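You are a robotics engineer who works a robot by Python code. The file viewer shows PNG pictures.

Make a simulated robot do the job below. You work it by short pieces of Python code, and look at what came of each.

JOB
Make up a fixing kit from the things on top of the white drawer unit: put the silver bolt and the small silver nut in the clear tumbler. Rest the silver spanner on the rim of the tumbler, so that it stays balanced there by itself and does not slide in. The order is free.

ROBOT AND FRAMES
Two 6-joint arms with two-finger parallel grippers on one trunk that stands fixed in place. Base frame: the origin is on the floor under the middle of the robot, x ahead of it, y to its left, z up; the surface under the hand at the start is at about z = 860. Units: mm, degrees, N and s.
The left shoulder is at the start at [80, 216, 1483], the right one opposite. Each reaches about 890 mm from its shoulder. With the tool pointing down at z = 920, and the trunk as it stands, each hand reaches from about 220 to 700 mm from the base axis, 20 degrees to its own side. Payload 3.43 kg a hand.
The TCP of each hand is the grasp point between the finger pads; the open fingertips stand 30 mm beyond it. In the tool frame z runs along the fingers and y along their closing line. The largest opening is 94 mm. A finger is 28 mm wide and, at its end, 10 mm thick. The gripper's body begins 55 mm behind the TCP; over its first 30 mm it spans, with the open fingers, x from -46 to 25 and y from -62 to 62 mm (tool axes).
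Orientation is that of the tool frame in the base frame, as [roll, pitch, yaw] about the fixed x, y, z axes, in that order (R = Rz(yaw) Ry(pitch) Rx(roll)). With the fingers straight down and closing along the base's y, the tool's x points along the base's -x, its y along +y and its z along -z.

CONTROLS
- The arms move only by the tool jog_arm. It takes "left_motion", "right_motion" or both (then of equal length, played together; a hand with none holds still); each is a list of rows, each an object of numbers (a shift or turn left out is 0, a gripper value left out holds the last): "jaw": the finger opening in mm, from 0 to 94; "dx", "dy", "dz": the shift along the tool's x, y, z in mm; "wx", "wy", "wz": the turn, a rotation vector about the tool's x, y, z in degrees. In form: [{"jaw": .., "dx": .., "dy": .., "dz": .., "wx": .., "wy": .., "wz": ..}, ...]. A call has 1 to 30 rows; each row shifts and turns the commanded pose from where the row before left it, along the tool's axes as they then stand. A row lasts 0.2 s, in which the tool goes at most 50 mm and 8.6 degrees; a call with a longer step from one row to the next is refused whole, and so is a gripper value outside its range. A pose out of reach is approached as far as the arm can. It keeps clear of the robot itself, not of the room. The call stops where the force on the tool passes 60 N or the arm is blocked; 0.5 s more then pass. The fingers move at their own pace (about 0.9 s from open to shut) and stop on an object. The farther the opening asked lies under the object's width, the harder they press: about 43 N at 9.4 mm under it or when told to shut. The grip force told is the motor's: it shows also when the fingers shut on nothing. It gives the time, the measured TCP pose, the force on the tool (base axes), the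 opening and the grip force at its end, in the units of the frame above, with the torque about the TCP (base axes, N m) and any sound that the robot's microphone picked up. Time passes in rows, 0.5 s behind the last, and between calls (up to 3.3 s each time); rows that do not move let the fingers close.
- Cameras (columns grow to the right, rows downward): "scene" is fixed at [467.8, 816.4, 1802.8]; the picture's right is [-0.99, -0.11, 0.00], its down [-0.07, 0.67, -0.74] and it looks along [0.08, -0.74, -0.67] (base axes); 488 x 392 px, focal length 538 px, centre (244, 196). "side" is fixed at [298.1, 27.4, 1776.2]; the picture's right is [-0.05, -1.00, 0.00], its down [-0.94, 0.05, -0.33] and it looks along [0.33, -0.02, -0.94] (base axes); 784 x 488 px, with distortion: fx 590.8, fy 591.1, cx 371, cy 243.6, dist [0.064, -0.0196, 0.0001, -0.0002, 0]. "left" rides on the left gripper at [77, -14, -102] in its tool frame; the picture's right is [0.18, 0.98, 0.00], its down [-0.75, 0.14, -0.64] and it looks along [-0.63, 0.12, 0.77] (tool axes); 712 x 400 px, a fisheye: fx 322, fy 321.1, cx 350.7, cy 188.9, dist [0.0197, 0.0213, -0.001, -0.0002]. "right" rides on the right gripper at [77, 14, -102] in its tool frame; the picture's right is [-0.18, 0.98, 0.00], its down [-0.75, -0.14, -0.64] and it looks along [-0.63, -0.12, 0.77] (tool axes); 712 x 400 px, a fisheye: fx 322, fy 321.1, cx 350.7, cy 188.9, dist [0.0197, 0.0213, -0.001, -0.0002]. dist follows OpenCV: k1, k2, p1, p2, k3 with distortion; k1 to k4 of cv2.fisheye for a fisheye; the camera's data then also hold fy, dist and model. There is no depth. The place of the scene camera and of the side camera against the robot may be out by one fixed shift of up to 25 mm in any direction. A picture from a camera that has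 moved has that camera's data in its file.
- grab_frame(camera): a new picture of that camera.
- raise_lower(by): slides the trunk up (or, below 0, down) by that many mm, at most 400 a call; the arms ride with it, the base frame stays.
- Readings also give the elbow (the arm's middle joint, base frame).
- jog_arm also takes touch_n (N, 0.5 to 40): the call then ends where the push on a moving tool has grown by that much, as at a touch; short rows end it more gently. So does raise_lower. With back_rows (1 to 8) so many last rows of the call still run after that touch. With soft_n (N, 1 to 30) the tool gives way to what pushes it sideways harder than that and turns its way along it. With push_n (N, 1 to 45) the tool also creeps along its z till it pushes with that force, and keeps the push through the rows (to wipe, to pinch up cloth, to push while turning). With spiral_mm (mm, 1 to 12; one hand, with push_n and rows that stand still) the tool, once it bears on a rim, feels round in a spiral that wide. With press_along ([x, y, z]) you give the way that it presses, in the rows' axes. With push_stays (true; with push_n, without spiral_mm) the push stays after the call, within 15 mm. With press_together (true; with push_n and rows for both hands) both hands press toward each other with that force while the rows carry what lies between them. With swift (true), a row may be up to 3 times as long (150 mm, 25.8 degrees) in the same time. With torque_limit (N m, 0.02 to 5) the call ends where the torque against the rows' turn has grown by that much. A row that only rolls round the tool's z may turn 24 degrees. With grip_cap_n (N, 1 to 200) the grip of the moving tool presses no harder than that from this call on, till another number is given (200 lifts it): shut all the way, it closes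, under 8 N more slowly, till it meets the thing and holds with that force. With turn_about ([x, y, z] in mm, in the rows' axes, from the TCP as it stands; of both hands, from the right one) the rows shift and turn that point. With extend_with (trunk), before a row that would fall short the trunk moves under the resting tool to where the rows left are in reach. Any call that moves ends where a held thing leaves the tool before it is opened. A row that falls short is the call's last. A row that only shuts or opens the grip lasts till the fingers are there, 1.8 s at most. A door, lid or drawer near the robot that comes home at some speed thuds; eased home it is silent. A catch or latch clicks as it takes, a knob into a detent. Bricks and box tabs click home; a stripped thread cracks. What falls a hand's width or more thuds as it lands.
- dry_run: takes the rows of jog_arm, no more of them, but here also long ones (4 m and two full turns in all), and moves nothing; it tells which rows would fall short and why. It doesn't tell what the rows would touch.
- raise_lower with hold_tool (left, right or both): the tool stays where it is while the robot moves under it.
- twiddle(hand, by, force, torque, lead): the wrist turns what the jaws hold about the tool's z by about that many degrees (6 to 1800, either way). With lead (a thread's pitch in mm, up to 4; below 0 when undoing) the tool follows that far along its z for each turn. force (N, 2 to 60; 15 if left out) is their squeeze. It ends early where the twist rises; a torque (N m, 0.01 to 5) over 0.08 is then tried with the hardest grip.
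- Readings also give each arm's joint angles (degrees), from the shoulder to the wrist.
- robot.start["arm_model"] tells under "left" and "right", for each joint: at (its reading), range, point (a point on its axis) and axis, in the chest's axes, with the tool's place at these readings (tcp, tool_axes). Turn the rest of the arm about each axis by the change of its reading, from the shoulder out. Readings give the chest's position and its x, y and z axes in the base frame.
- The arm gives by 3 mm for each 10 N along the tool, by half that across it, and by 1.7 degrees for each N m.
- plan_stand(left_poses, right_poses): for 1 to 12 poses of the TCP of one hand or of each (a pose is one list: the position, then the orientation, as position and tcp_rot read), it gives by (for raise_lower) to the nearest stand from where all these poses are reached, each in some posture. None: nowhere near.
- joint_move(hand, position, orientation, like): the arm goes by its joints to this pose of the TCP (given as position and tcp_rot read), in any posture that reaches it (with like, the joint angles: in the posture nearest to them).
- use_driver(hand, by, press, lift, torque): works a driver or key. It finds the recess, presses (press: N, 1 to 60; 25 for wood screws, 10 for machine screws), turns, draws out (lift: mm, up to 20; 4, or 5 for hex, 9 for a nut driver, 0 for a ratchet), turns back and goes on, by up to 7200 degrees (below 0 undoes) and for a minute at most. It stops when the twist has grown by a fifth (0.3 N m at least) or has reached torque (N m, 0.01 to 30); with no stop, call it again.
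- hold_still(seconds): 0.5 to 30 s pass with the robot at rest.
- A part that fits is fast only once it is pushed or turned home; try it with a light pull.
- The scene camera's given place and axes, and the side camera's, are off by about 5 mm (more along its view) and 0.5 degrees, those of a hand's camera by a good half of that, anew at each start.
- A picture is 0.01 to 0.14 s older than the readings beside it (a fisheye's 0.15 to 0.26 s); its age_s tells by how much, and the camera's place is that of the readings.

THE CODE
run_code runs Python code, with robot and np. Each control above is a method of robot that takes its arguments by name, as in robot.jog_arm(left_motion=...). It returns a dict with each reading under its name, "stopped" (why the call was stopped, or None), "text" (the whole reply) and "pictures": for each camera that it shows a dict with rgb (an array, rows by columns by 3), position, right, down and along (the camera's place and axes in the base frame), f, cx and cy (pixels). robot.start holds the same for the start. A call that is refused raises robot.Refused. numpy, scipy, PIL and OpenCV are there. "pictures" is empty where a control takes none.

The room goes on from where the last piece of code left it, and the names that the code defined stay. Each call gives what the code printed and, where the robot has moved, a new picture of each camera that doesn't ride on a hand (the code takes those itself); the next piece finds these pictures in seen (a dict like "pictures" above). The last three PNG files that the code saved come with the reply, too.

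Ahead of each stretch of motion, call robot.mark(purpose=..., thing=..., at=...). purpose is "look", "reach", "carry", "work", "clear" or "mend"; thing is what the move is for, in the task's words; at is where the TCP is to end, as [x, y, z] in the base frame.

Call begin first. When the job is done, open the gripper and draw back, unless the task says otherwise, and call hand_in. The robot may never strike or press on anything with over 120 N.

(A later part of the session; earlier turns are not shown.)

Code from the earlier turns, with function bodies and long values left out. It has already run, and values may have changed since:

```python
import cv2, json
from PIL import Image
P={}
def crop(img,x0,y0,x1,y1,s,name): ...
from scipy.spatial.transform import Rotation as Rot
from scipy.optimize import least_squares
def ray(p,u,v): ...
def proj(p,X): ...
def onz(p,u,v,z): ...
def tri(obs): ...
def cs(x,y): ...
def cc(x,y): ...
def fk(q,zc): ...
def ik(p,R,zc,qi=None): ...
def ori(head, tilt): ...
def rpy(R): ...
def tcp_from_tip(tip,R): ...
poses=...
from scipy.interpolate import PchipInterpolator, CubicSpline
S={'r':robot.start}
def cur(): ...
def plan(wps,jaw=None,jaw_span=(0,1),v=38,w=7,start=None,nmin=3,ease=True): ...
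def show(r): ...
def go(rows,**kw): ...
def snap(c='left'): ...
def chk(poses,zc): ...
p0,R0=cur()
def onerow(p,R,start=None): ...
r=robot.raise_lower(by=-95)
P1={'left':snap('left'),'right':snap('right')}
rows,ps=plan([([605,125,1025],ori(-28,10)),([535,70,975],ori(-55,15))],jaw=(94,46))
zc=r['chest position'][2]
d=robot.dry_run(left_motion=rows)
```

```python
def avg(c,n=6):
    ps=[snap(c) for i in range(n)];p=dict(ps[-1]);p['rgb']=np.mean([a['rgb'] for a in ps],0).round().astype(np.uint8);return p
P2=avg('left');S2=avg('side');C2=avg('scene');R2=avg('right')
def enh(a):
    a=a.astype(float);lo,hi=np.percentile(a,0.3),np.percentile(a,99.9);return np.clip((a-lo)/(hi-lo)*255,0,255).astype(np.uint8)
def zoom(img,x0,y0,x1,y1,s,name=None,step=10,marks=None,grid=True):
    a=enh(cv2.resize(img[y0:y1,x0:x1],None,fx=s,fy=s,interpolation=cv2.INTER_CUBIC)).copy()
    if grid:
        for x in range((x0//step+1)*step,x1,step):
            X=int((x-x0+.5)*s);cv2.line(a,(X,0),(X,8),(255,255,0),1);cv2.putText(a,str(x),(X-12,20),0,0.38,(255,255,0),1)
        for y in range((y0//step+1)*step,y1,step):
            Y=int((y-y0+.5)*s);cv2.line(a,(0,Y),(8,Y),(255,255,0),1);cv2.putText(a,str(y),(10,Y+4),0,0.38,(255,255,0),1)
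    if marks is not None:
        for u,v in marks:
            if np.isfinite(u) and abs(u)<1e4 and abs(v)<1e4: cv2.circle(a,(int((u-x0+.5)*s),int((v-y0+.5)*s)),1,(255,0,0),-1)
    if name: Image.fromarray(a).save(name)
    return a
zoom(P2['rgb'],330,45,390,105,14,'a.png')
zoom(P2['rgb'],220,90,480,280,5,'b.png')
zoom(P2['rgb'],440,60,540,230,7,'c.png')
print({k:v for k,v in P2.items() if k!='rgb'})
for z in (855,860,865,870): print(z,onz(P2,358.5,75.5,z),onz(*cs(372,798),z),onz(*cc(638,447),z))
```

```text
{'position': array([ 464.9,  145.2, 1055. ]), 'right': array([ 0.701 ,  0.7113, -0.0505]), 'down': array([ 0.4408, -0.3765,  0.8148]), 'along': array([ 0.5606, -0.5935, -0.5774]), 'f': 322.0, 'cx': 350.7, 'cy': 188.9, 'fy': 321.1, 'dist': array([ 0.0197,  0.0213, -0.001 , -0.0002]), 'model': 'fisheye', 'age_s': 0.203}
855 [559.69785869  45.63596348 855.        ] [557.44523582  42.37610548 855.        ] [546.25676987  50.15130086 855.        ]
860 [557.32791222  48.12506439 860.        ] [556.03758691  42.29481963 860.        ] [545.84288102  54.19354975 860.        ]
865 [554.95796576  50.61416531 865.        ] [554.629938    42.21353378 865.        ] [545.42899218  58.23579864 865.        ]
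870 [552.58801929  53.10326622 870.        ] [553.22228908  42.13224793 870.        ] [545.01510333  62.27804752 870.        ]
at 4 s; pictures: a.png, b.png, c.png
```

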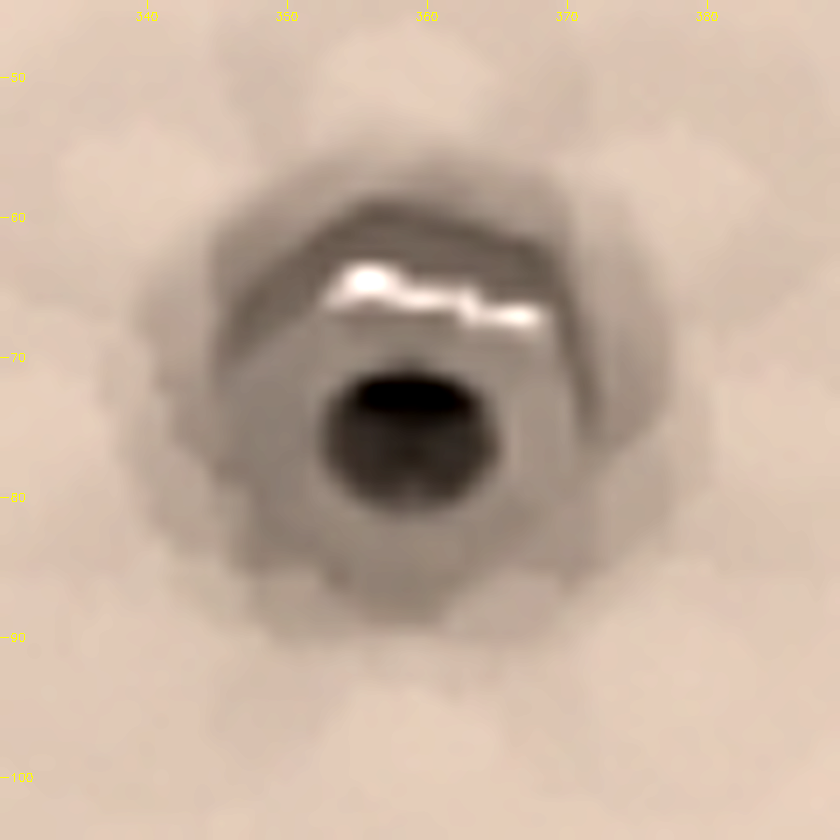

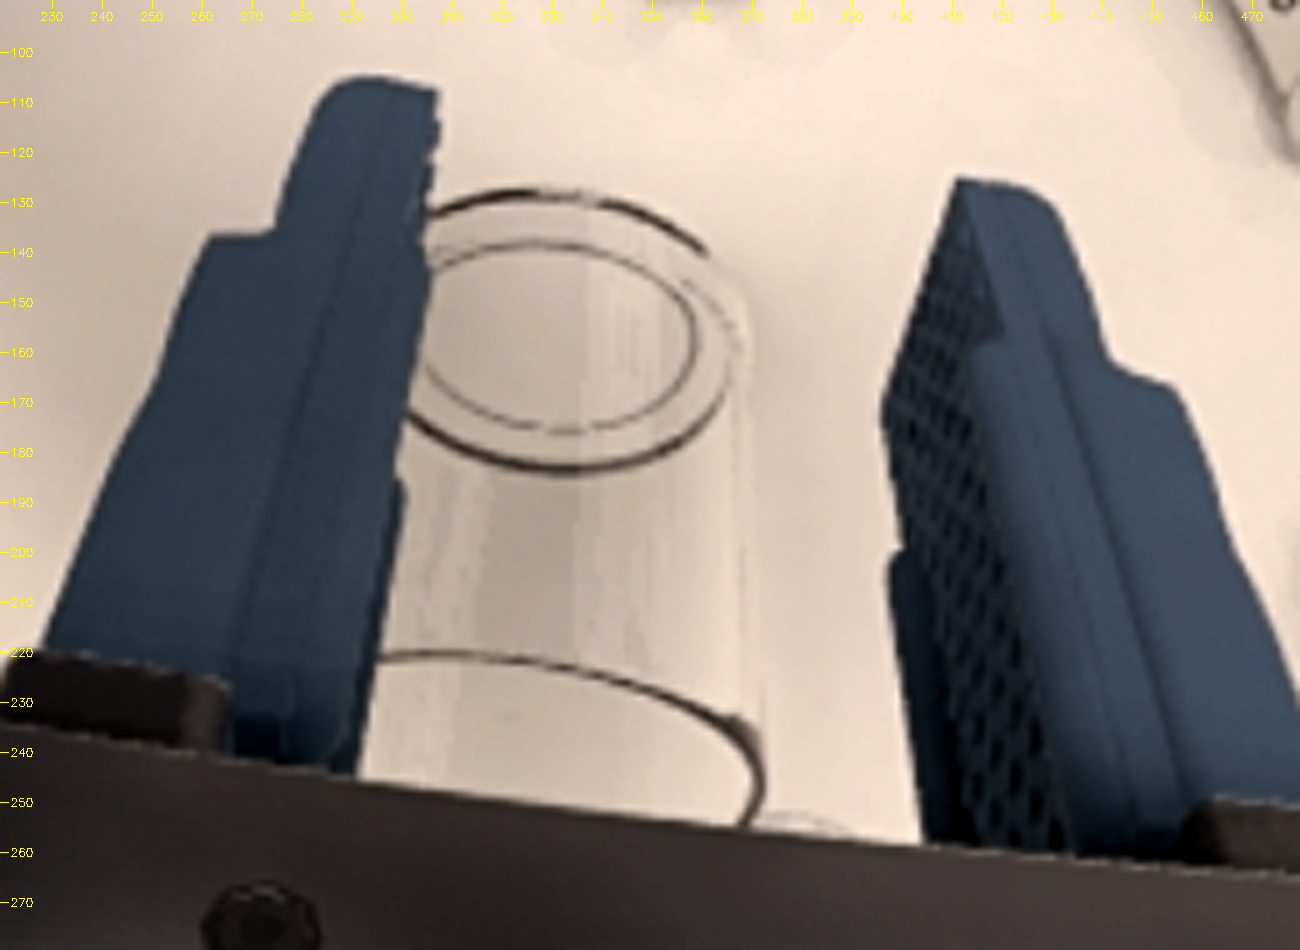

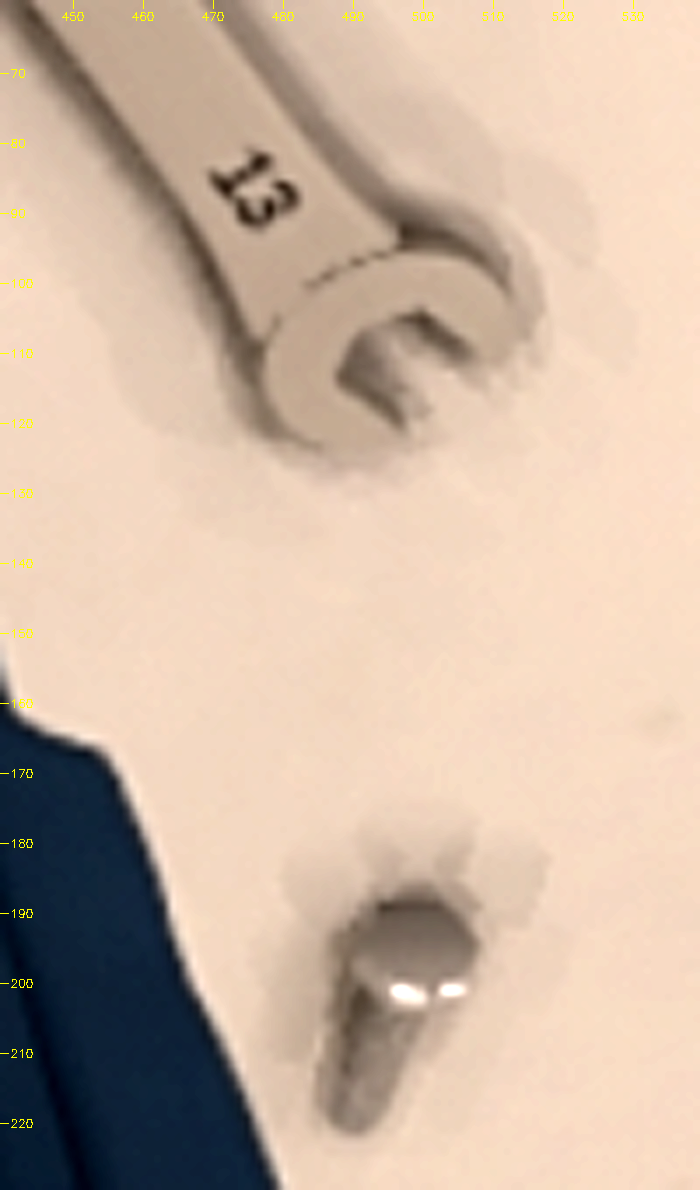

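```python
def tile(items,name,cols=4,s=10,h=14):
    ts=[]
    for lab,p,u,v in items:
        x0=int(np.clip(u-h,0,p['rgb'].shape[1]-2*h));y0=int(np.clip(v-h,0,p['rgb'].shape[0]-2*h))
        a=zoom(p['rgb'],x0,y0,x0+2*h,y0+2*h,s,step=5)
        cv2.circle(a,(int((u-x0+.5)*s),int((v-y0+.5)*s)),2,(255,0,0),-1)
        cv2.putText(a,lab,(40,2*h*s-8),0,0.5,(0,255,0),1);ts.append(a)
    while len(ts)%cols: ts.append(np.zeros_like(ts[0]))
    Image.fromarray(np.vstack([np.hstack(ts[i:i+cols]) for i in range(0,len(ts),cols)])).save(name)
tile([('FR P2',P2,110,170),('FR side',S2,516,66),('FR scene',C2,117,183),('FR L0',P['left'],80,152),
('FR R0',P['right'],356,191),('FR L1',P1['left'],50,182),('FR R1',R2,356,232),('FL P2',P2,653,200),
('FL side',S2,243,77),('FL scene',C2,50,340),('FL L0',P['left'],340,187),('FL L1',P1['left'],337,230),
('FL R0',P['right'],620,152),('FL R1',R2,648,184),('NR side',S2,556,348),('NL side',S2,235,362)],'a.png')
tile([('bolt L0',P['left'],223,74),('bolt L1',P1['left'],196,103),('bolt R0',P['right'],549,71),('bolt R1',R2,586,99),
('bolt side',S2,349,156),('bolt scene',C2,151,273)],'b.png',cols=3,s=8,h=26)
tile([('nut side',P['side'],354,279.3),('nut scene',C2,247.2,279),('13 side',P['side'],317.6,245.2),('13 scene',C2,217.2,298.2),
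('ring side',P['side'],317.8,317),('ring scene',C2,271.6,301.6),('fl',P['left'],254.5,100.7),('fr',P['left'],458.2,135),('fr2',P['left'],439.8,178.6),('fl',P2,307.2,107.6),('fr',P2,410.8,125.2),('fr2',P2,395.8,172)],'c.png')
```

```text
at 4 s; pictures: a.png, b.png, c.png
```

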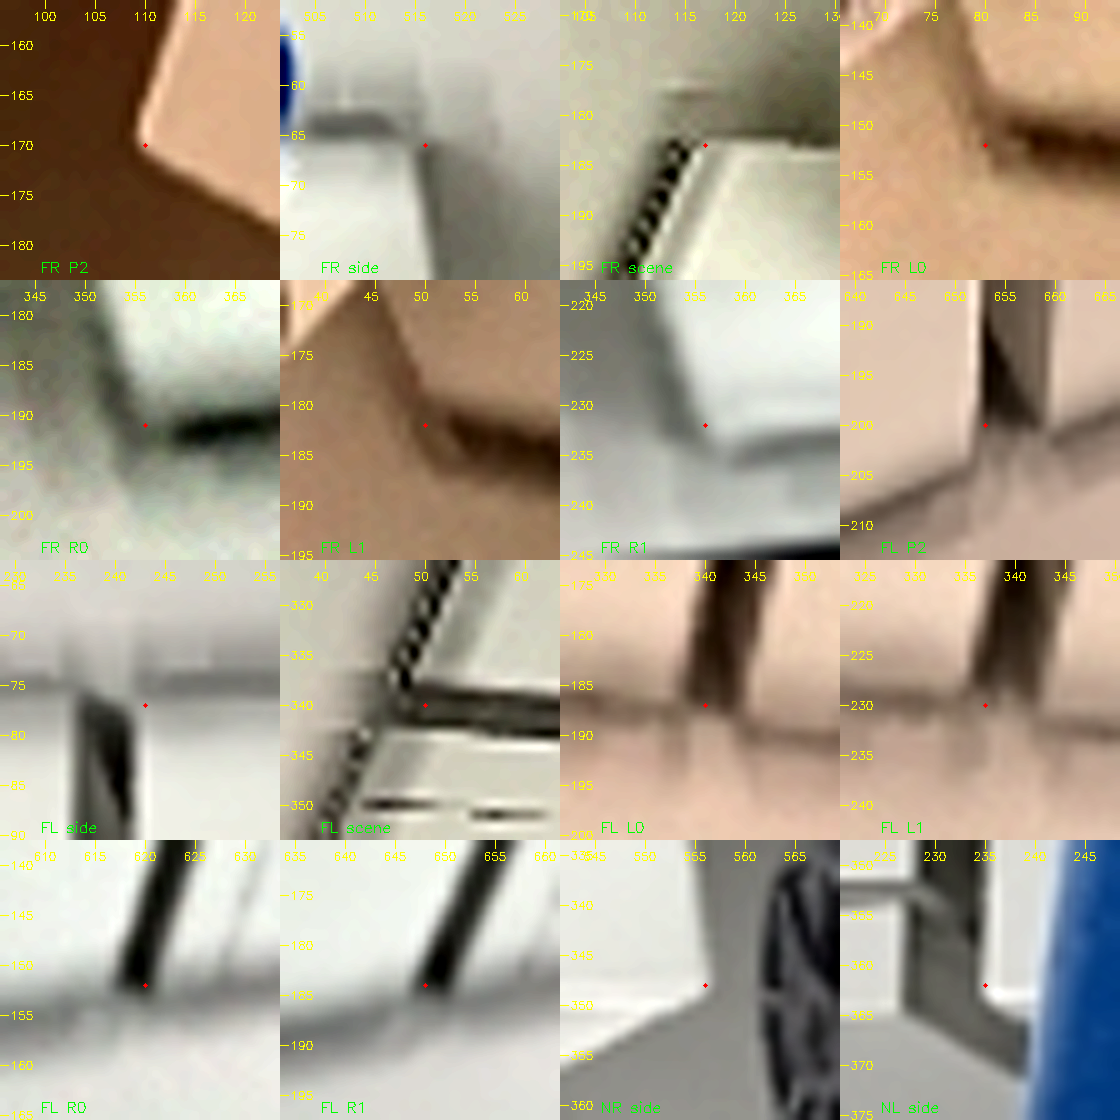

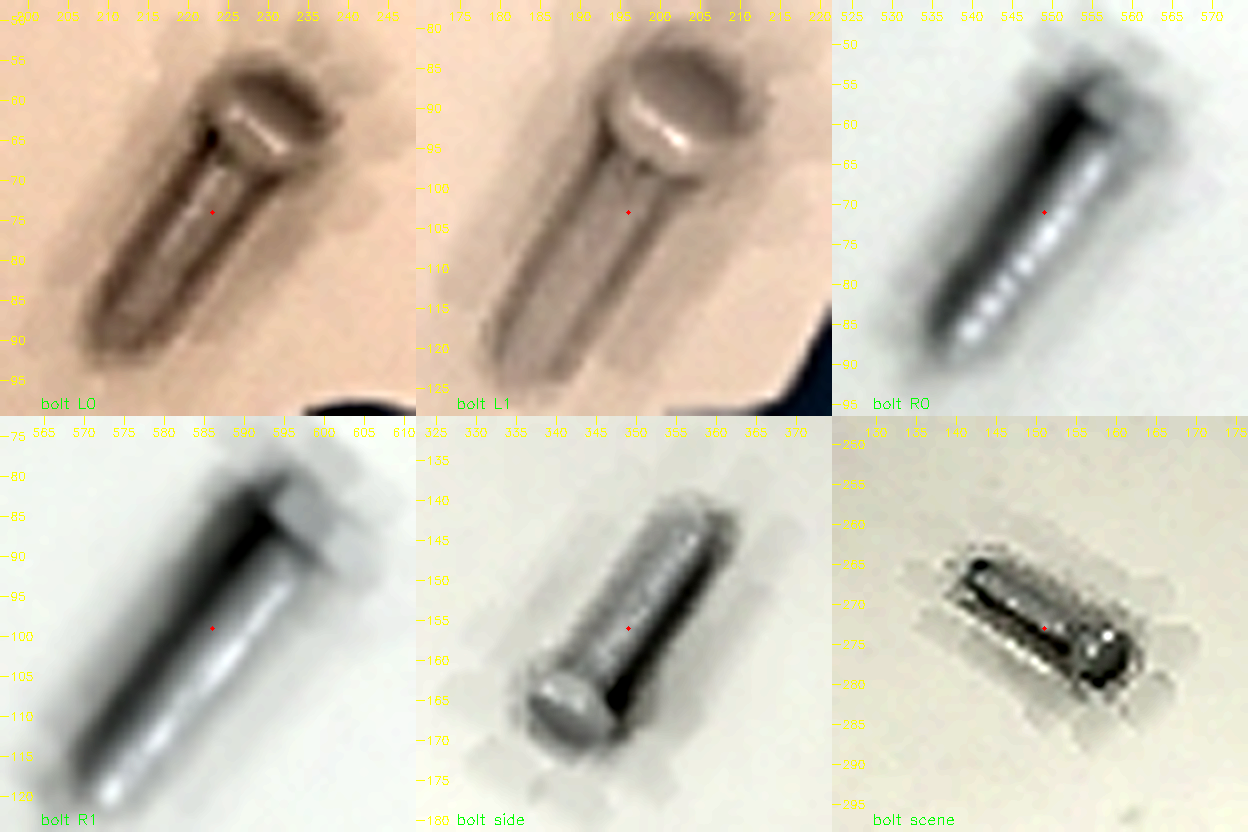

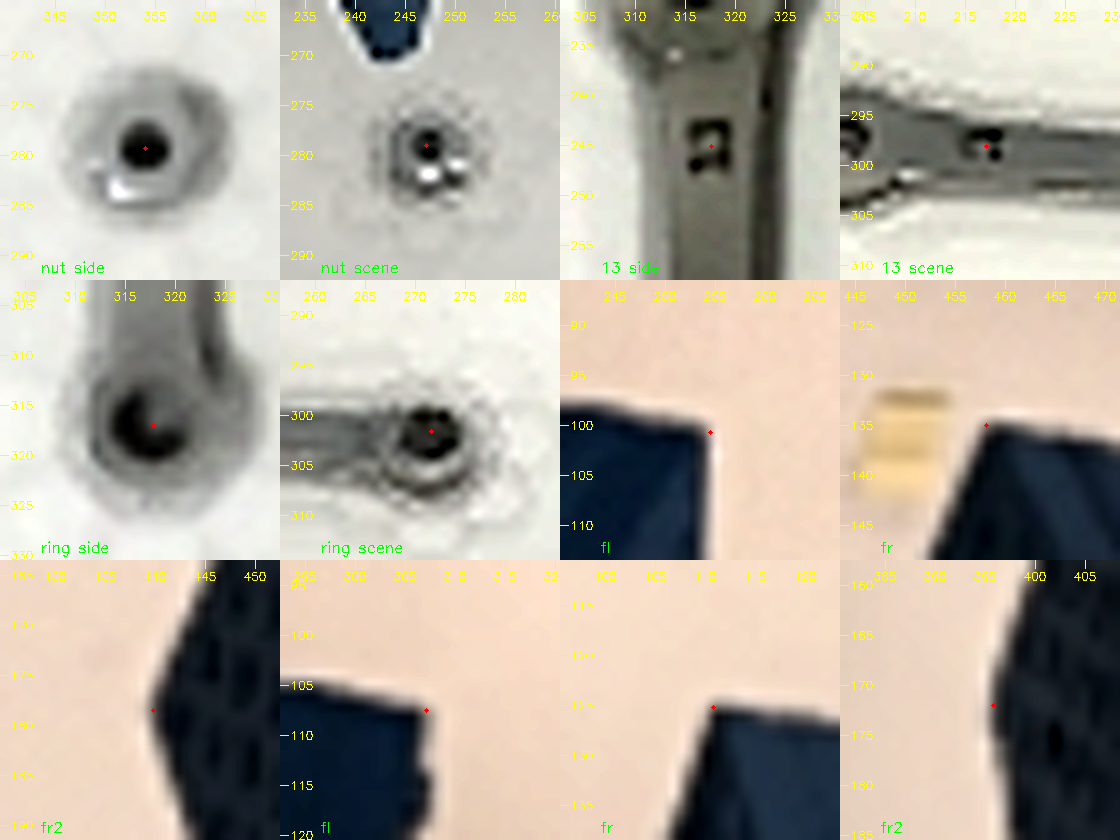

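```python
from scipy.ndimage import map_coordinates, gaussian_filter
V={'side':('side',P['side']),'scene':('scene',P['scene']),'L0':('left',P['left']),'L1':('left',P1['left']),'L2':('left',P2),'R0':('right',P['right']),'R1':('right',R2)}
OBS={
'FR':{'L2':(108.8,170),'side':(514.7,65.3),'scene':(115.8,182.4),'L0':(80,149),'R0':(355.2,190.8),'L1':(50.5,179.5),'R1':(355.8,234.3)},
'FL':{'L2':(652,203.2),'side':(242,76),'scene':(49,337.6),'L0':(338.2,186.3),'L1':(335.7,228.5),'R0':(617,152.6),'R1':(646,184)},
'nut':{'L2':(358.7,76.2),'side':(353.9,279.2),'scene':(247.3,279)},
'13':{'L2':(476,86.3),'side':(317.4,245.1),'scene':(216.9,298.0)},
'ring':{'side':(317.8,317.1),'scene':(271.6,301.7)},
'bhead':{'L2':(498.8,194.5),'L0':(231.8,60.3),'L1':(203,87.3),'side':(341.5,167.8),'R0':(560,56.5),'R1':(600.5,84.5)},
'btip':{'L2':(490.3,217),'L0':(211.5,89),'L1':(183.5,121.8),'side':(358.5,143),'R0':(537.5,87.3),'R1':(571,119.5),'scene':(141.3,265.8)},
}
SIG={'FR':1.0,'FL':1.0,'nut':0.4,'13':0.4,'ring':0.5,'bhead':0.8,'btip':1.0}
FING=[(94,-1,1,254.1,100.0),(94,1,1,458.2,134.6),(94,1,-1,439.5,178.6),(45.7,-1,1,307.8,107.3),(45.7,1,1,410.7,124.7),(45.7,1,-1,395.6,172)]
def ridge(p,cx,cy,a,b,angs,w=2.5):
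    g=gaussian_filter(p['rgb'].astype(float).mean(2),0.5);out=[]
    for t in np.radians(angs):
        n=np.array([np.cos(t)/a,np.sin(t)/b]);n/=np.linalg.norm(n);c=np.array([cx+a*np.cos(t),cy+b*np.sin(t)])
        s=np.arange(-w,w,0.05);pp=c+s[:,None]*n;vv=map_coordinates(g,[pp[:,1],pp[:,0]],order=3);out.append(pp[np.argmin(vv)])
    return np.array(out)
RIM={'side':ridge(S2,*cs(628,560)[1:],25.8,24.3,np.arange(0,360,15)),
     'scene':ridge(P['scene'],*cc(552,182)[1:],17.1,12.3,[a for a in np.arange(0,360,15) if abs(a-90)>20],1.6),
     'L2':np.array([[220+x/5-.4,90+y/5-.4] for x,y in [(385,658),(450,654),(520,659),(600,675),(660,694),(710,718),(745,747),(760,780),(752,812)]])}
camtool={'position':np.array([77,-14,-102.])}
def toolcam(p,pos,R):
    q=dict(p);q['position']=R.T@(p['position']-pos)
    for k in('right','down','along'):q[k]=R.T@p[k]
    return q
pos2,Rr2=cur();CT=toolcam(P2,pos2,Rr2);print({k:v for k,v in CT.items() if k!='rgb'})
def corr(p,e):
    A=np.array([p['right'],p['down'],p['along']]).T;A2=A@Rot.from_rotvec(np.radians(e[3:6])).as_matrix()
    q=dict(p);q['position']=p['position']+A@e[:3];q['right'],q['down'],q['along']=A2.T;return q
cams=['side','scene','left','right']
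def bundle(verbose=True):
    names=list(OBS)
    X0=[tri([(V[v][1],*uv) for v,uv in OBS[n].items()])[0] for n in names]
    vn=[v for v in V if V[v][0] in('left','right')]
    x0=np.r_[np.zeros(24),np.ravel(X0),[600,-30,950,38],[12,30,0],np.zeros(3*len(vn))]
    def un(x):
        E={c:x[6*i:6*i+6] for i,c in enumerate(cams)};k=24+3*len(names)
        return E,dict(zip(names,x[24:k].reshape(-1,3))),x[k:k+4],x[k+4:k+7],dict(zip(vn,x[k+7:].reshape(-1,3)))
    def res(x,rep=False):
        E,X,rim,fg,dv=un(x);C={v:corr(p,E[c]) for v,(c,p) in V.items()};r=[]
        for v in vn: C[v]['position']=C[v]['position']+dv[v];r+=list(dv[v]/0.6)
        for n in names:
            for v,uv in OBS[n].items():
                e=proj(C[v],X[n])[0]-uv;r+=list(e/SIG[n])
                if rep: print(n,v,e.round(1),end='; ')
        for v,pts in RIM.items():
            ee=[]
            for u,w in pts:
                o,d=ray(C[v],u,w);Y=o+d*(rim[2]-o[2])/d[2];dist=np.linalg.norm(Y-o)
                rad=Y[:2]-rim[:2];rr=np.linalg.norm(rad);Z=np.r_[rim[:2]+rad/rr*rim[3],rim[2]];tg=np.array([-rad[1],rad[0],0])/rr
                a,b=proj(C[v],[Z,Z+tg]);t=(b-a)/np.linalg.norm(b-a);e=(np.array([u,w])-a);ee.append(e[0]*t[1]-e[1]*t[0])
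            r+=list(np.array(ee)/0.7)
            if rep: print('\nrim',v,np.round(ee,1))
        ct=corr(CT,E['left'])
        for w,sy,sx,u,v in FING:
            e=proj(ct,[sx*fg[0]+fg[2],sy*w/2,fg[1]])[0]-(u,v);r+=list(e/0.6)
            if rep: print('f',e.round(1),end=' ')
        r+=[(fg[1]-30)/0.7,fg[2]/0.7]
        r+=[(X['FR'][2]-X['FL'][2])/0.5]
        for c in('side','scene'): r+=list(E[c][:3]/12)+list(E[c][3:]/0.4)
        for c in('left','right'): r+=list(E[c][:3]/2)+list(E[c][3:]/0.25)
        return np.array(r)
    s=least_squares(res,x0,loss='soft_l1',f_scale=2);E,X,rim,fg,dv=un(s.x)
    sd=un(np.sqrt(np.diag(np.linalg.inv(s.jac.T@s.jac))))
    if verbose: res(s.x,True)
    print()
    for c in cams: print(c,E[c].round(2))
    for n in names: print(n,X[n].round(1),sd[1][n].round(1))
    print('rim',rim.round(1),sd[2].round(1),'finger',fg.round(1))
    return E,X,rim,fg
E,X,rim,fg=bundle()
```

```text
{'position': array([  76.09602391,  -13.0527268 , -103.37408509]), 'right': array([ 1.82532846e-01,  9.83148359e-01, -5.99100777e-05]), 'down': array([-0.75373167,  0.13994965, -0.64207367]), 'along': array([-0.63133953,  0.11724464,  0.76653079]), 'f': 322.0, 'cx': 350.7, 'cy': 188.9, 'fy': 321.1, 'dist': array([ 0.0197,  0.0213, -0.001 , -0.0002]), 'model': 'fisheye', 'age_s': 0.203}
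FR L2 [271.6 120.8]; FR side [1.  0.4]; FR scene [ 0.6 -0.9]; FR L0 [0.2 0. ]; FR R0 [-0.  -0.2]; FR L1 [-0.  -0.3]; FR R1 [ 0.  -0.7]; FL L2 [-0.1 -1. ]; FL side [-0.1  0.5]; FL scene [-0.8  0.4]; FL L0 [-0.4  0.4]; FL L1 [-0.4 -0.7]; FL R0 [-0.3 -0.2]; FL R1 [0.5 0.8]; nut L2 [-0. -0.]; nut side [-0. -0.]; nut scene [-0.1 -0.1]; 13 L2 [0.1 0. ]; 13 side [0.1 0.2]; 13 scene [-0.1 -0. ]; ring side [ 0.  -0.1]; ring scene [0.1 0. ]; bhead L2 [ 0.3 -0.1]; bhead L0 [-0.7  0.1]; bhead L1 [ 0.1 -0. ]; bhead side [-0.2 -0.3]; bhead R0 [0.1 0.2]; bhead R1 [-0.1 -0.5]; btip L2 [-0.1  0.4]; btip L0 [0.1 0.6]; btip L1 [-0.1 -1. ]; btip side [-0.5  0. ]; btip R0 [-0.4  0.6]; btip R1 [0.1 0.1]; btip scene [0.5 0.4]; 
rim side [-0.  -0.  -0.   0.1  0.2  0.1 -0.1 -0.1 -0.  -0.2 -0.1 -0.2  0.2  0.1
  0.2  0.2  0.1  0.1 -0.  -0.   0.   0.   0.   0. ]

rim scene [-0.   0.1 -0.4 -0.2  0.1 -0.  -0.1 -0.4 -0.2  0.2  0.1 -0.1 -0.1 -0.
 -0.5 -0.1 -0.4 -0.1  0.1  0.1  0.3]

rim L2 [ 0.2  0.   0.1  0.2  0.1 -0.2 -0.3 -0.1  0.2]
f [0.1 0. ] f [0.4 0. ] f [-0.1  0.2] f [0.8 0.1] f [-0.5  0. ] f [-1.  -0.4] 
side [-9.09 -1.71 -5.52 -0.28  0.03 -0.11]
scene [ -4.81  -5.38 -11.95   0.15   0.06   0.39]
left [-2.86 -5.06  3.93 -0.29  0.07 -0.13]
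right [-0.73 -1.15  0.55  0.08 -0.07  0.11]
FR [ 943.9 -259.3  856.7] [2.9 2.4 2.1]
FL [943.9 239.9 856.9] [2.6 1.4 2.1]
nut [551.1  51.1 866.2] [1.1 1.2 2.1]
13 [612.  108.6 863.6] [1.4 0.9 1.9]
ring [492.1 109.7 868.1] [1.3 1.3 2.7]
bhead [749.6  65.3 866.3] [1.5 1.  1.6]
btip [797.9  34.8 861.2] [1.7 1.2 1.8]
rim [599.  -29.8 949.1  38.6] [1.3 1.4 1.3 0.3] finger [13.5 29.2  0.5]
at 4 s; pictures: none, as the robot has not moved
```

```python
OBS['FR'].pop('L2');OBS['NR']={'L2':(108.8,170),'side':(556.7,348.0)};SIG['NR']=1.0
for p,pos,rot in [(P['left'],robot.start['left_position'],robot.start['left_tcp_rot']),(P1['left'],[682.5, 215.1, 1075.7],[-179.9, 0.1, -180.0])]:
    print(toolcam(p,np.array(pos),Rot.from_euler('xyz',rot,degrees=True).as_matrix())['position'])
CT['position']=np.array([77,-14,-102.])
E,X,rim,fg=bundle()
L2=corr(P2,E['left']);ct=corr(CT,E['left'])
zt=X['FR'][2]
print('nut bottom corners',[onz(L2,u,v,zt).round(1) for u,v in [(346,66),(356.3,58.7),(369,62.3),(372,75)]])
print('nut hole',[onz(L2,u,v,X['nut'][2]).round(1) for u,v in [(352.5,76),(365,76)]])
def onx(p,u,v,x):
    o,d=ray(p,u,v);return (o+d*(x-o[0])/d[0]).round(1)
for u,v in [(307.5,107.5),(292,105),(283,112),(274.5,135.5),(261,137),(250,167),(228.5,219),(410.8,125),(425,127),(431,133),(441,162),(455,168),(466,199),(479.5,230)]:
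    print((u,v),onx(ct,u,v,14),onx(ct,u,v,12))
```

```text
[  77.32116034  -15.57893398 -102.50807276]
[  76.51959076  -13.28050583 -103.41068801]
FR side [0.6 0. ]; FR scene [ 0.4 -0.9]; FR L0 [0.4 0.5]; FR R0 [ 0.2 -0.2]; FR L1 [0.1 0.2]; FR R1 [ 0.3 -0.5]; FL L2 [ 0.5 -0.5]; FL side [-0.1  0.8]; FL scene [-0.6  0.2]; FL L0 [-0.6  0.5]; FL L1 [-0.7 -0.5]; FL R0 [-0.3 -0.3]; FL R1 [0.7 0.9]; nut L2 [-0. -0.]; nut side [-0.1 -0.1]; nut scene [-0.1 -0.1]; 13 L2 [0.1 0. ]; 13 side [0.1 0.2]; 13 scene [-0.1 -0. ]; ring side [ 0.  -0.1]; ring scene [0.1 0. ]; bhead L2 [ 0.5 -0.1]; bhead L0 [-0.7  0.2]; bhead L1 [ 0.  -0.2]; bhead side [-0.2 -0.3]; bhead R0 [0.  0.1]; bhead R1 [-0.2 -0.5]; btip L2 [0.2 0.6]; btip L0 [0.2 0.6]; btip L1 [-0.1 -1.2]; btip side [-0.4  0.1]; btip R0 [-0.6  0.5]; btip R1 [0.1 0.1]; btip scene [0.4 0.6]; NR L2 [0.4 0.3]; NR side [-0.1  0.6]; 
rim side [-0.1 -0.  -0.1  0.1  0.2  0.1 -0.1 -0.1 -0.  -0.2 -0.1 -0.2  0.2  0.1
  0.2  0.2  0.1  0.1 -0.  -0.   0.   0.   0.   0. ]

rim scene [-0.   0.1 -0.4 -0.2  0.1 -0.  -0.  -0.4 -0.2  0.2  0.1 -0.1 -0.1 -0.
 -0.5 -0.1 -0.4 -0.1  0.1  0.1  0.3]

rim L2 [ 0.2  0.1  0.1  0.2  0.  -0.3 -0.4 -0.1  0.4]
f [0.2 0.1] f [0.3 0. ] f [-0.   0.3] f [0.8 0.1] f [-0.5  0. ] f [-1.  -0.4] 
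side [-10.32  -2.11  -4.22  -0.28   0.06  -0.09]
scene [-4.25 -5.39 -8.68  0.16  0.02  0.4 ]
left [-1.9  -2.81  3.64 -0.04 -0.01 -0.12]
right [-0.05 -0.86  0.56  0.03  0.05  0.04]
FR [ 942.9 -257.   859.4] [2.8 2.4 2. ]
FL [942.  239.6 859.5] [2.5 1.4 2. ]
nut [551.3  51.9 868.5] [1.1 1.2 2.1]
13 [611.9 109.1 865.9] [1.3 0.8 1.9]
ring [492.4 110.3 870.3] [1.2 1.3 2.6]
bhead [749.4  65.8 867.7] [1.5 1.  1.6]
btip [797.5  35.3 862.7] [1.7 1.2 1.8]
NR [ 429.  -257.1  857.6] [1.6 3.2 2.5]
rim [599.  -28.8 950.8  38.4] [1.2 1.3 1.3 0.3] finger [13.5 29.3  0.5]
nut bottom corners [array([543.4,  46.5, 859.4]), array([543.8,  55.9, 859.4]), array([551.8,  60.3, 859.4]), array([561.1,  54.6, 859.4])]
nut hole [array([548.3,  48.5, 868.5]), array([554. ,  54.7, 868.5])]
(307.5, 107.5) [ 14.  -23.3  28.9] [ 12.  -23.5  33. ]
(292, 105) [ 14.  -30.1  29.2] [ 12.  -30.6  33.3]
(283, 112) [ 14.  -32.7  21.5] [ 12.  -33.3  25.3]
(274.5, 135.5) [ 14.  -32.5   2.4] [ 12.  -33.    5.6]
(261, 137) [ 14.  -37.    0.1] [ 12.  -37.7   3.3]
(250, 167) [ 14.  -36.4 -18.1] [ 12.  -37.1 -15.5]
(228.5, 219) [ 14.  -36.7 -41.1] [ 12.  -37.4 -39.3]
(410.8, 125) [14.  23.1 29. ] [12.  24.3 33.1]
(425, 127) [14.  30.1 29.8] [12.  31.5 33.9]
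(431, 133) [14.  32.  25.1] [12.  33.5 29. ]
(441, 162) [14.  31.3  2.5] [12.  32.9  5.6]
(455, 168) [14.  36.8 -0. ] [12.  38.4  3.1]
(466, 199) [ 14.   36.1 -18.2] [ 12.   37.8 -15.7]
(479.5, 230) [ 14.   36.8 -32.7] [ 12.   38.5 -30.6]
at 4 s; pictures: none, as the robot has not moved
```

```python
nut=np.array([551.5,51.6]);zt=858.5
Rn=ori(-32,12)
def grasp_pose(xy,R,zlow,off):
    # off: how far the thing sits from the tip's middle toward tool +x; zlow: height of the lowest tip corner
    hx=R[:,0].copy();hx[2]=0;hx/=np.linalg.norm(hx)
    tip=np.r_[xy,0]-hx*off;tip[2]=zlow+13.5*abs(R[2,0])
    return tip-30*R[:,2]
pg=grasp_pose(nut,Rn,zt,3);print(pg)
pre=pg+np.array([0,0,20])-0*Rn[:,2]
rows,ps=plan([(pre+[-4,3,30],ori(-38,13)),(pre,Rn)],jaw=(45.7,38),v=28)
robot.mark(purpose='reach',thing='small silver nut',at=pg.round(0).tolist())
d=robot.dry_run(left_motion=rows);print(len(rows),d['text'])
go(rows)
P3=avg('left');pos3,Rr3=cur();print(pre,rpy(Rn))
L3=corr(P3,E['left'])
th=np.radians(np.arange(0,360,5))
def circ(c,r,z): return np.stack([c[0]+r*np.cos(th),c[1]+r*np.sin(th),z+0*th],1)
mk=np.vstack([proj(L3,circ(rim,rim[3],rim[2])),proj(L3,circ(X['nut'],4.2,X['nut'][2]))])
zoom(P3['rgb'],0,0,712,400,2,'a.png',step=50,marks=mk)
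u,v=proj(L3,X['nut'])[0].astype(int)
zoom(P3['rgb'],u-70,v-50,u+70,v+70,8,'b.png',marks=mk)
```

```text
[548.75457088  53.31553451 890.65123585]
5 every row is in reach
{'stopped': None, 't': 6.3, 'left_position': [549.9, 52.8, 910.4], 'left_tcp_rot': [179.7, 11.8, 147.8], 'left_ft_force': [0.1, -0.7, 0.3], 'left_ft_torque': [0.03, -0.01, -0.01], 'left_gripper_width': 41.7, 'left_grasp_force': 0.1, 'left_joint angles': [-18.1, 17.1, 0.0, 90.5, 2.6, -96.0, -13.5], 'chest position': [-0.4, 0.8, 1387.3], 'right_position': [682.7, -216.1, 1067.5]}
["left joints allow a turn about the tool's z of: [150.0, -180.0]"]
[548.75457088  53.31553451 910.65123585] [180.  12. 148.]
at 6 s; pictures: scene, side, a.png, b.png
```

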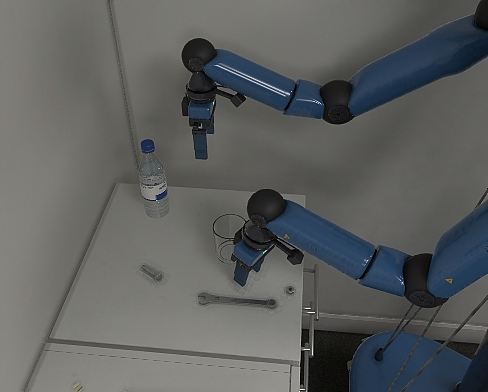

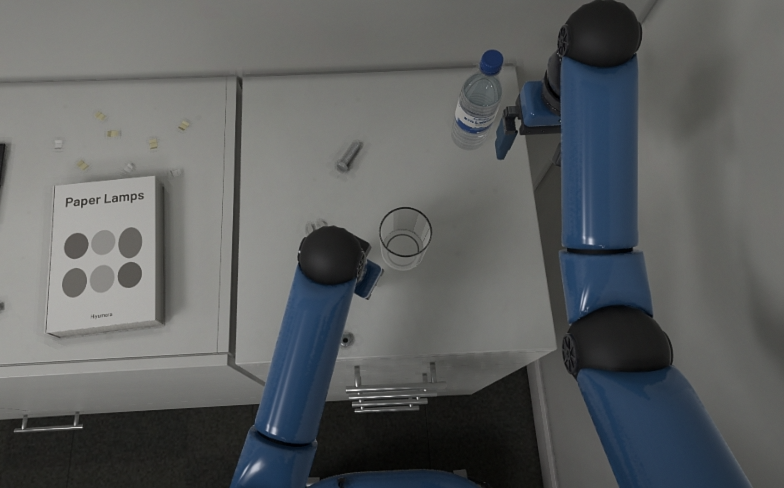

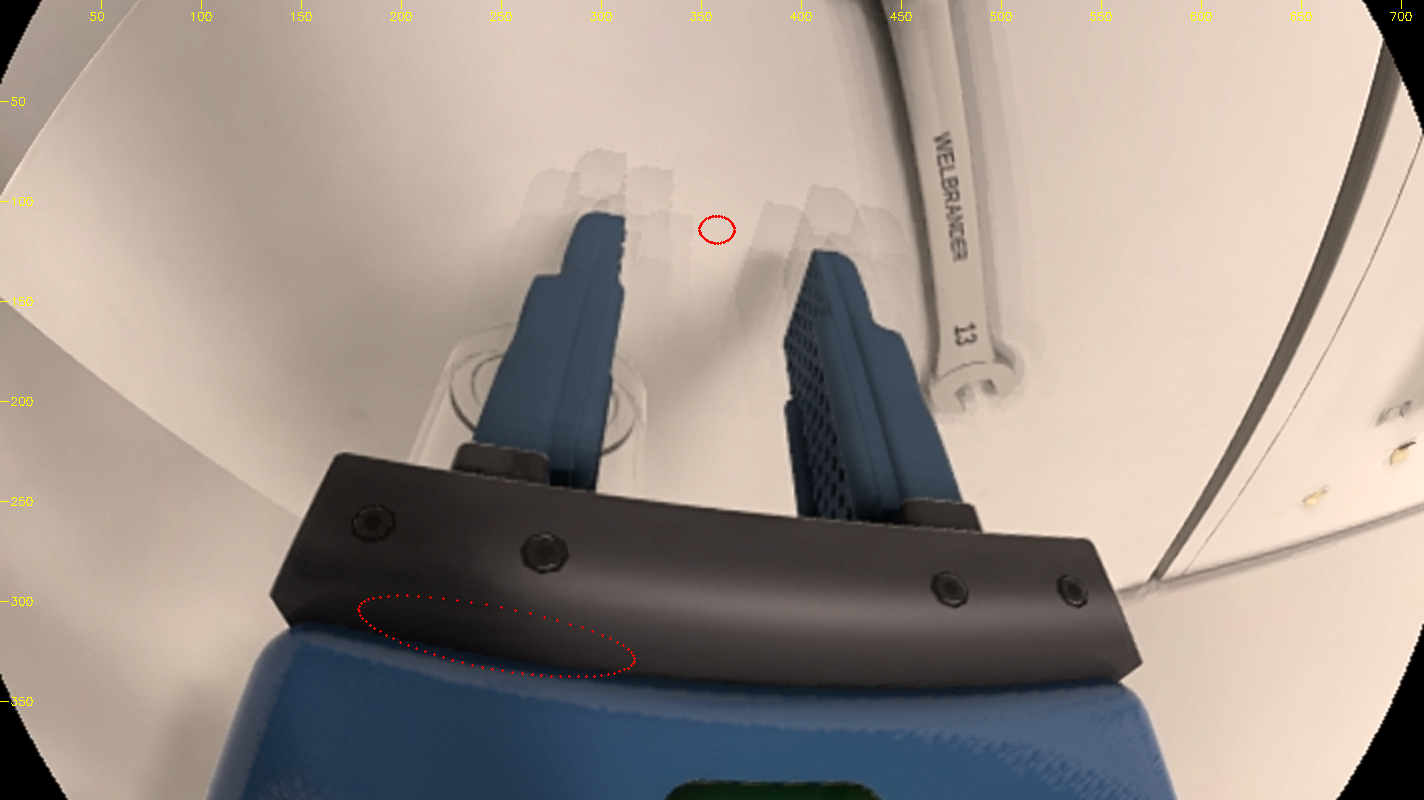

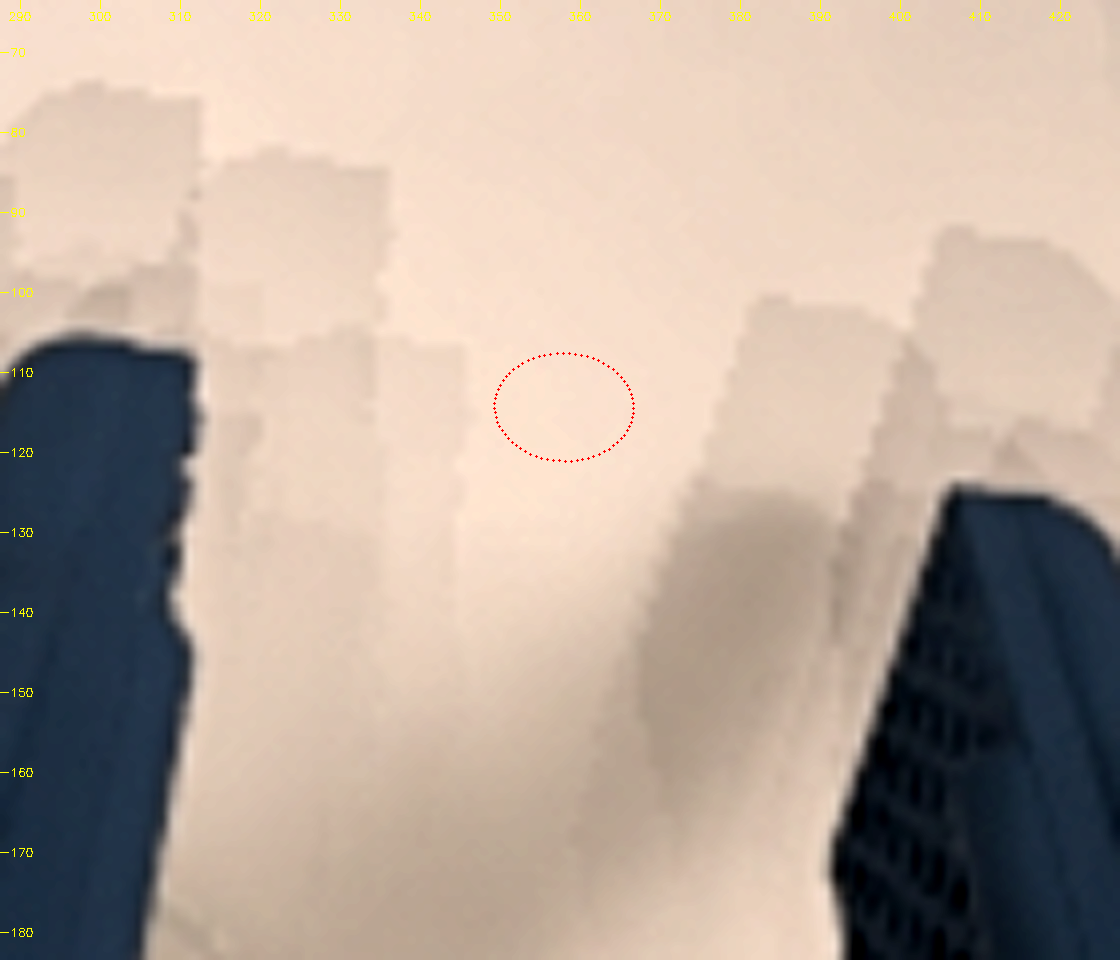

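```python
print(S['r']['text'])
S3=avg('side');C3=avg('scene')
tile([('nut side',S3,347,339),('nut scene',C3,290,291),('nut side seen',seen['side'],347,339),('nut scene seen',seen['scene'],290,291)],'a.png',cols=2,s=14,h=16)
d=np.abs(C3['rgb'].astype(float)-P['scene']['rgb']).mean(2)
Image.fromarray(np.hstack([zoom(P['scene']['rgb'],120,190,320,330,3),zoom(C3['rgb'],120,190,320,330,3)])).save('b.png')
Image.fromarray(np.hstack([zoom(P['side']['rgb'],280,120,460,380,3),zoom(S3['rgb'],280,120,460,380,3)])).save('c.png')
SC=corr(S3,E['side']);CC=corr(C3,E['scene'])
print(tri([(SC,346.5,339.5),(CC,290,290)]))
print('13',proj(L3,X['13']))
```

```text
t: 6.3
left_position: [549.9, 52.8, 910.4]
left_tcp_rot: [179.7, 11.8, 147.8]
left_ft_force: [0.1, -0.7, 0.3]
left_ft_torque: [0.03, -0.01, -0.01]
left_gripper_width: 41.7
left_grasp_force: 0.1
left_joint angles: [-18.1, 17.1, 0.0, 90.5, 2.6, -96.0, -13.5]
left_elbow: [213.8, 173.1, 1048.8]
right_position: [682.7, -216.1, 1067.5]
right_tcp_rot: [180.0, -0.1, 180.0]
right_ft_force: [0.1, -0.2, -0.5]
right_ft_torque: [0.03, 0.01, -0.03]
right_gripper_width: 94.0
right_grasp_force: 0.0
right_joint angles: [0.0, 48.9, 0.0, 65.3, 0.0, -114.2, 0.1]
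right_elbow: [376.0, -211.9, 1175.2]
left joints allow a turn about the tool's z of: [150.0, -180.0]
trunk travel left (down, up): [-719.0, 121.0]
chest position: [-0.4, 0.8, 1387.3]
chest axes: [[1.0, 0.0, -0.0002], [0.0, 1.0, 0.0], [0.0002, 0.0, 1.0]]
(array([455.7,  67.3, 861.6]), [1.2, 1.2])
13 [[483.95302029 164.99097812]]
at 6 s; pictures: a.png, b.png, c.png
```

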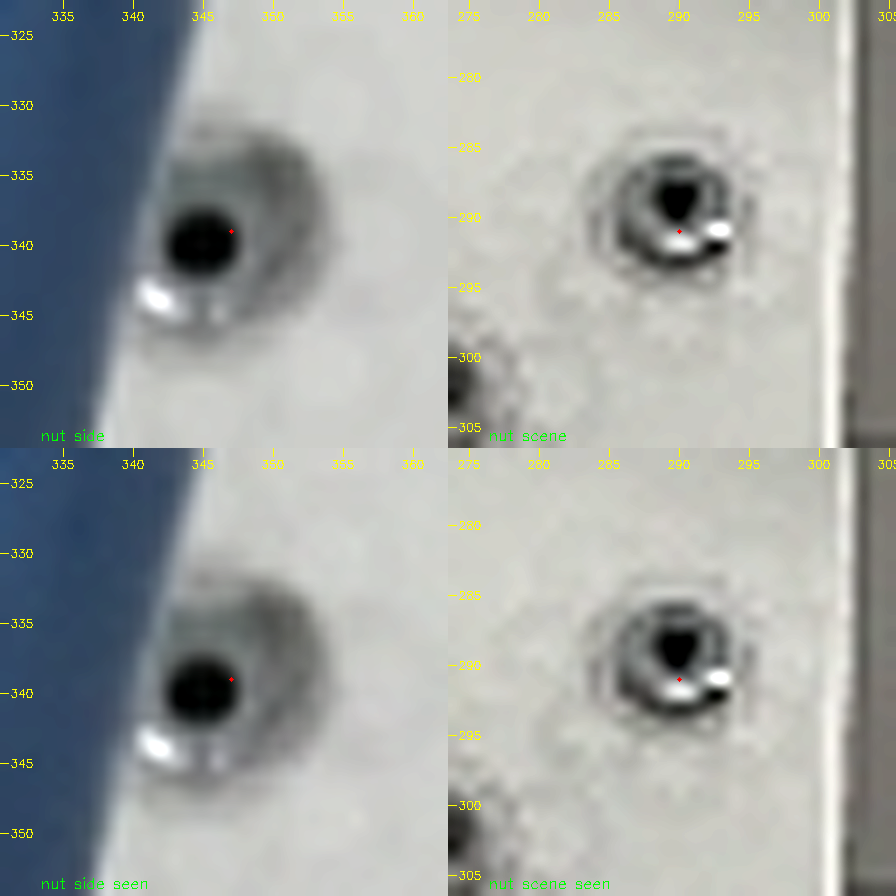

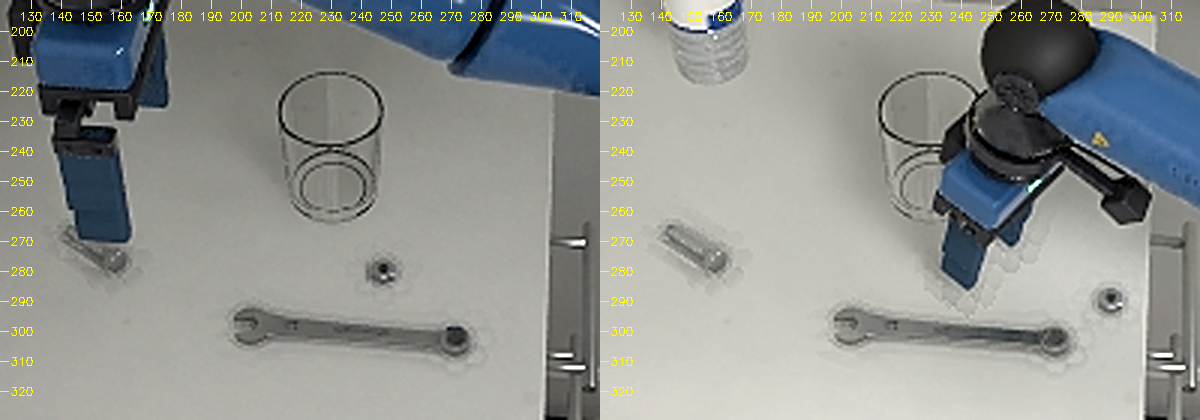

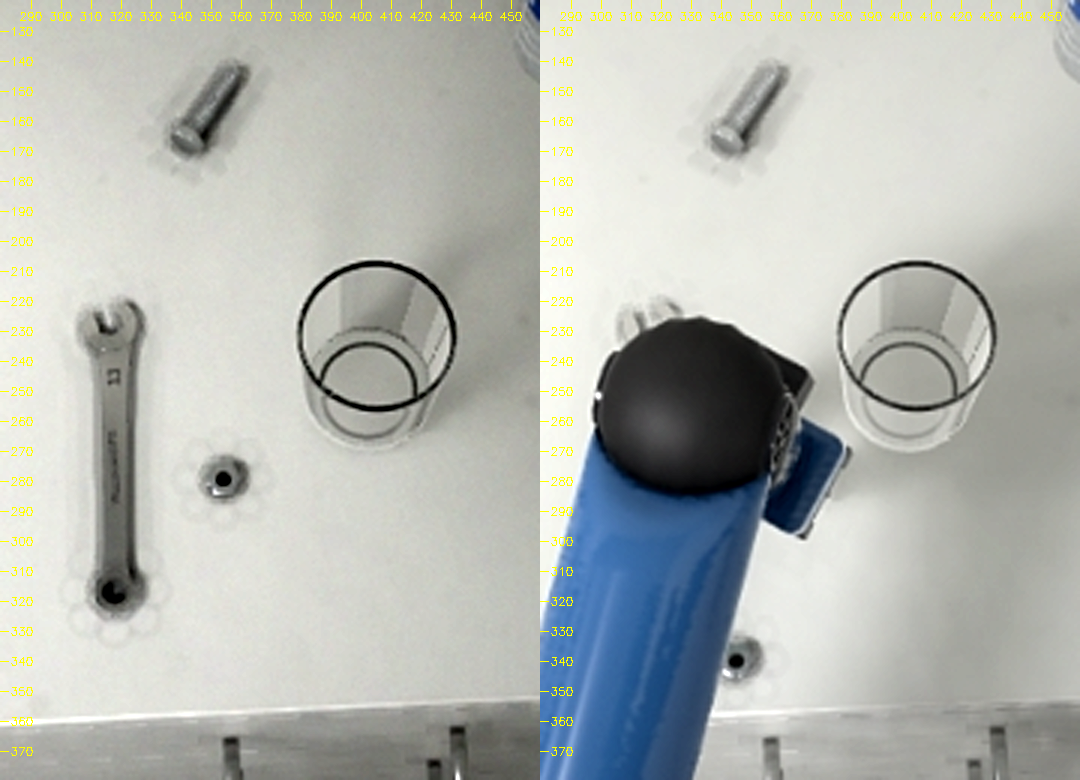

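```python
print(tri([(SC,345.0,339.8),(CC,290,288.9)]),onz(SC,345,339.8,868),onz(CC,290,288.9,868))
nut=np.array([454.3,70.3])
Rn=ori(-32,5)
pg=grasp_pose(nut,Rn,zt,1);pre=pg+[0,0,24]
p0,R0=cur()
rows,ps=plan([((p0+pre)/2+[0,0,10],ori(-32,9)),(pre,Rn)],v=30)
chk(ps,1387.3)
robot.mark(purpose='reach',thing='small silver nut',at=pg.round(0).tolist())
d=robot.dry_run(left_motion=rows);print(len(rows),d['text'])
go(rows)
P4=avg('left');pos4,Rr4=cur();print(pre,rpy(Rn))
L4=corr(P4,E['left'])
mk=proj(L4,circ(nut,4.2,868))
zoom(P4['rgb'],0,0,712,400,2,'a.png',step=50,marks=mk)
u,v=proj(L4,np.r_[nut,868])[0].astype(int)
zoom(P4['rgb'],u-60,v-50,u+60,v+50,9,'b.png',marks=mk)
```

```text
(array([455.1,  69.3, 867.6]), [0.4, 0.4]) [455.37337271  69.19375377 868.        ] [454.77051371  69.74082696 868.        ]
([550.0, 53.0, 910.0], [-18.2, 17.2, 0.0, 90.1, 2.6, -95.7, -13.4], 0.0)
([537.0, 55.0, 916.0], [-18.5, 15.6, 0.0, 93.4, 2.5, -98.1, -13.1], 0.0)
([512.0, 60.0, 921.0], [-19.0, 12.8, 0.0, 98.5, 2.2, -101.9, -12.4], 0.0)
([487.0, 65.0, 921.0], [-19.7, 10.0, 0.0, 102.5, 1.8, -104.7, -11.7], 0.0)
([463.0, 69.0, 917.0], [-20.5, 7.2, 0.0, 105.4, 1.2, -106.8, -11.1], 0.0)
([453.0, 71.0, 914.0], [-20.9, 6.0, 0.0, 106.3, 1.0, -107.5, -10.8], 0.0)
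5 every row is in reach
{'stopped': None, 't': 7.8, 'left_position': [452.8, 71.7, 913.0], 'left_tcp_rot': [179.9, 5.2, 147.9], 'left_ft_force': [-0.1, 0.1, 0.4], 'left_ft_torque': [-0.02, -0.01, 0.0], 'left_gripper_width': 38.4, 'left_grasp_force': 0.1, 'left_joint angles': [-20.6, 5.9, 0.0, 106.6, 1.0, -107.2, -11.2], 'chest position': [-0.4, 0.7, 1387.3], 'right_position': [682.8, -216.2, 1067.6]}
["left joints allow a turn about the tool's z of: [160.0, -180.0]"]
[452.93068024  71.15564595 913.56244347] [180.   5. 148.]
at 8 s; pictures: scene, side, a.png, b.png
```

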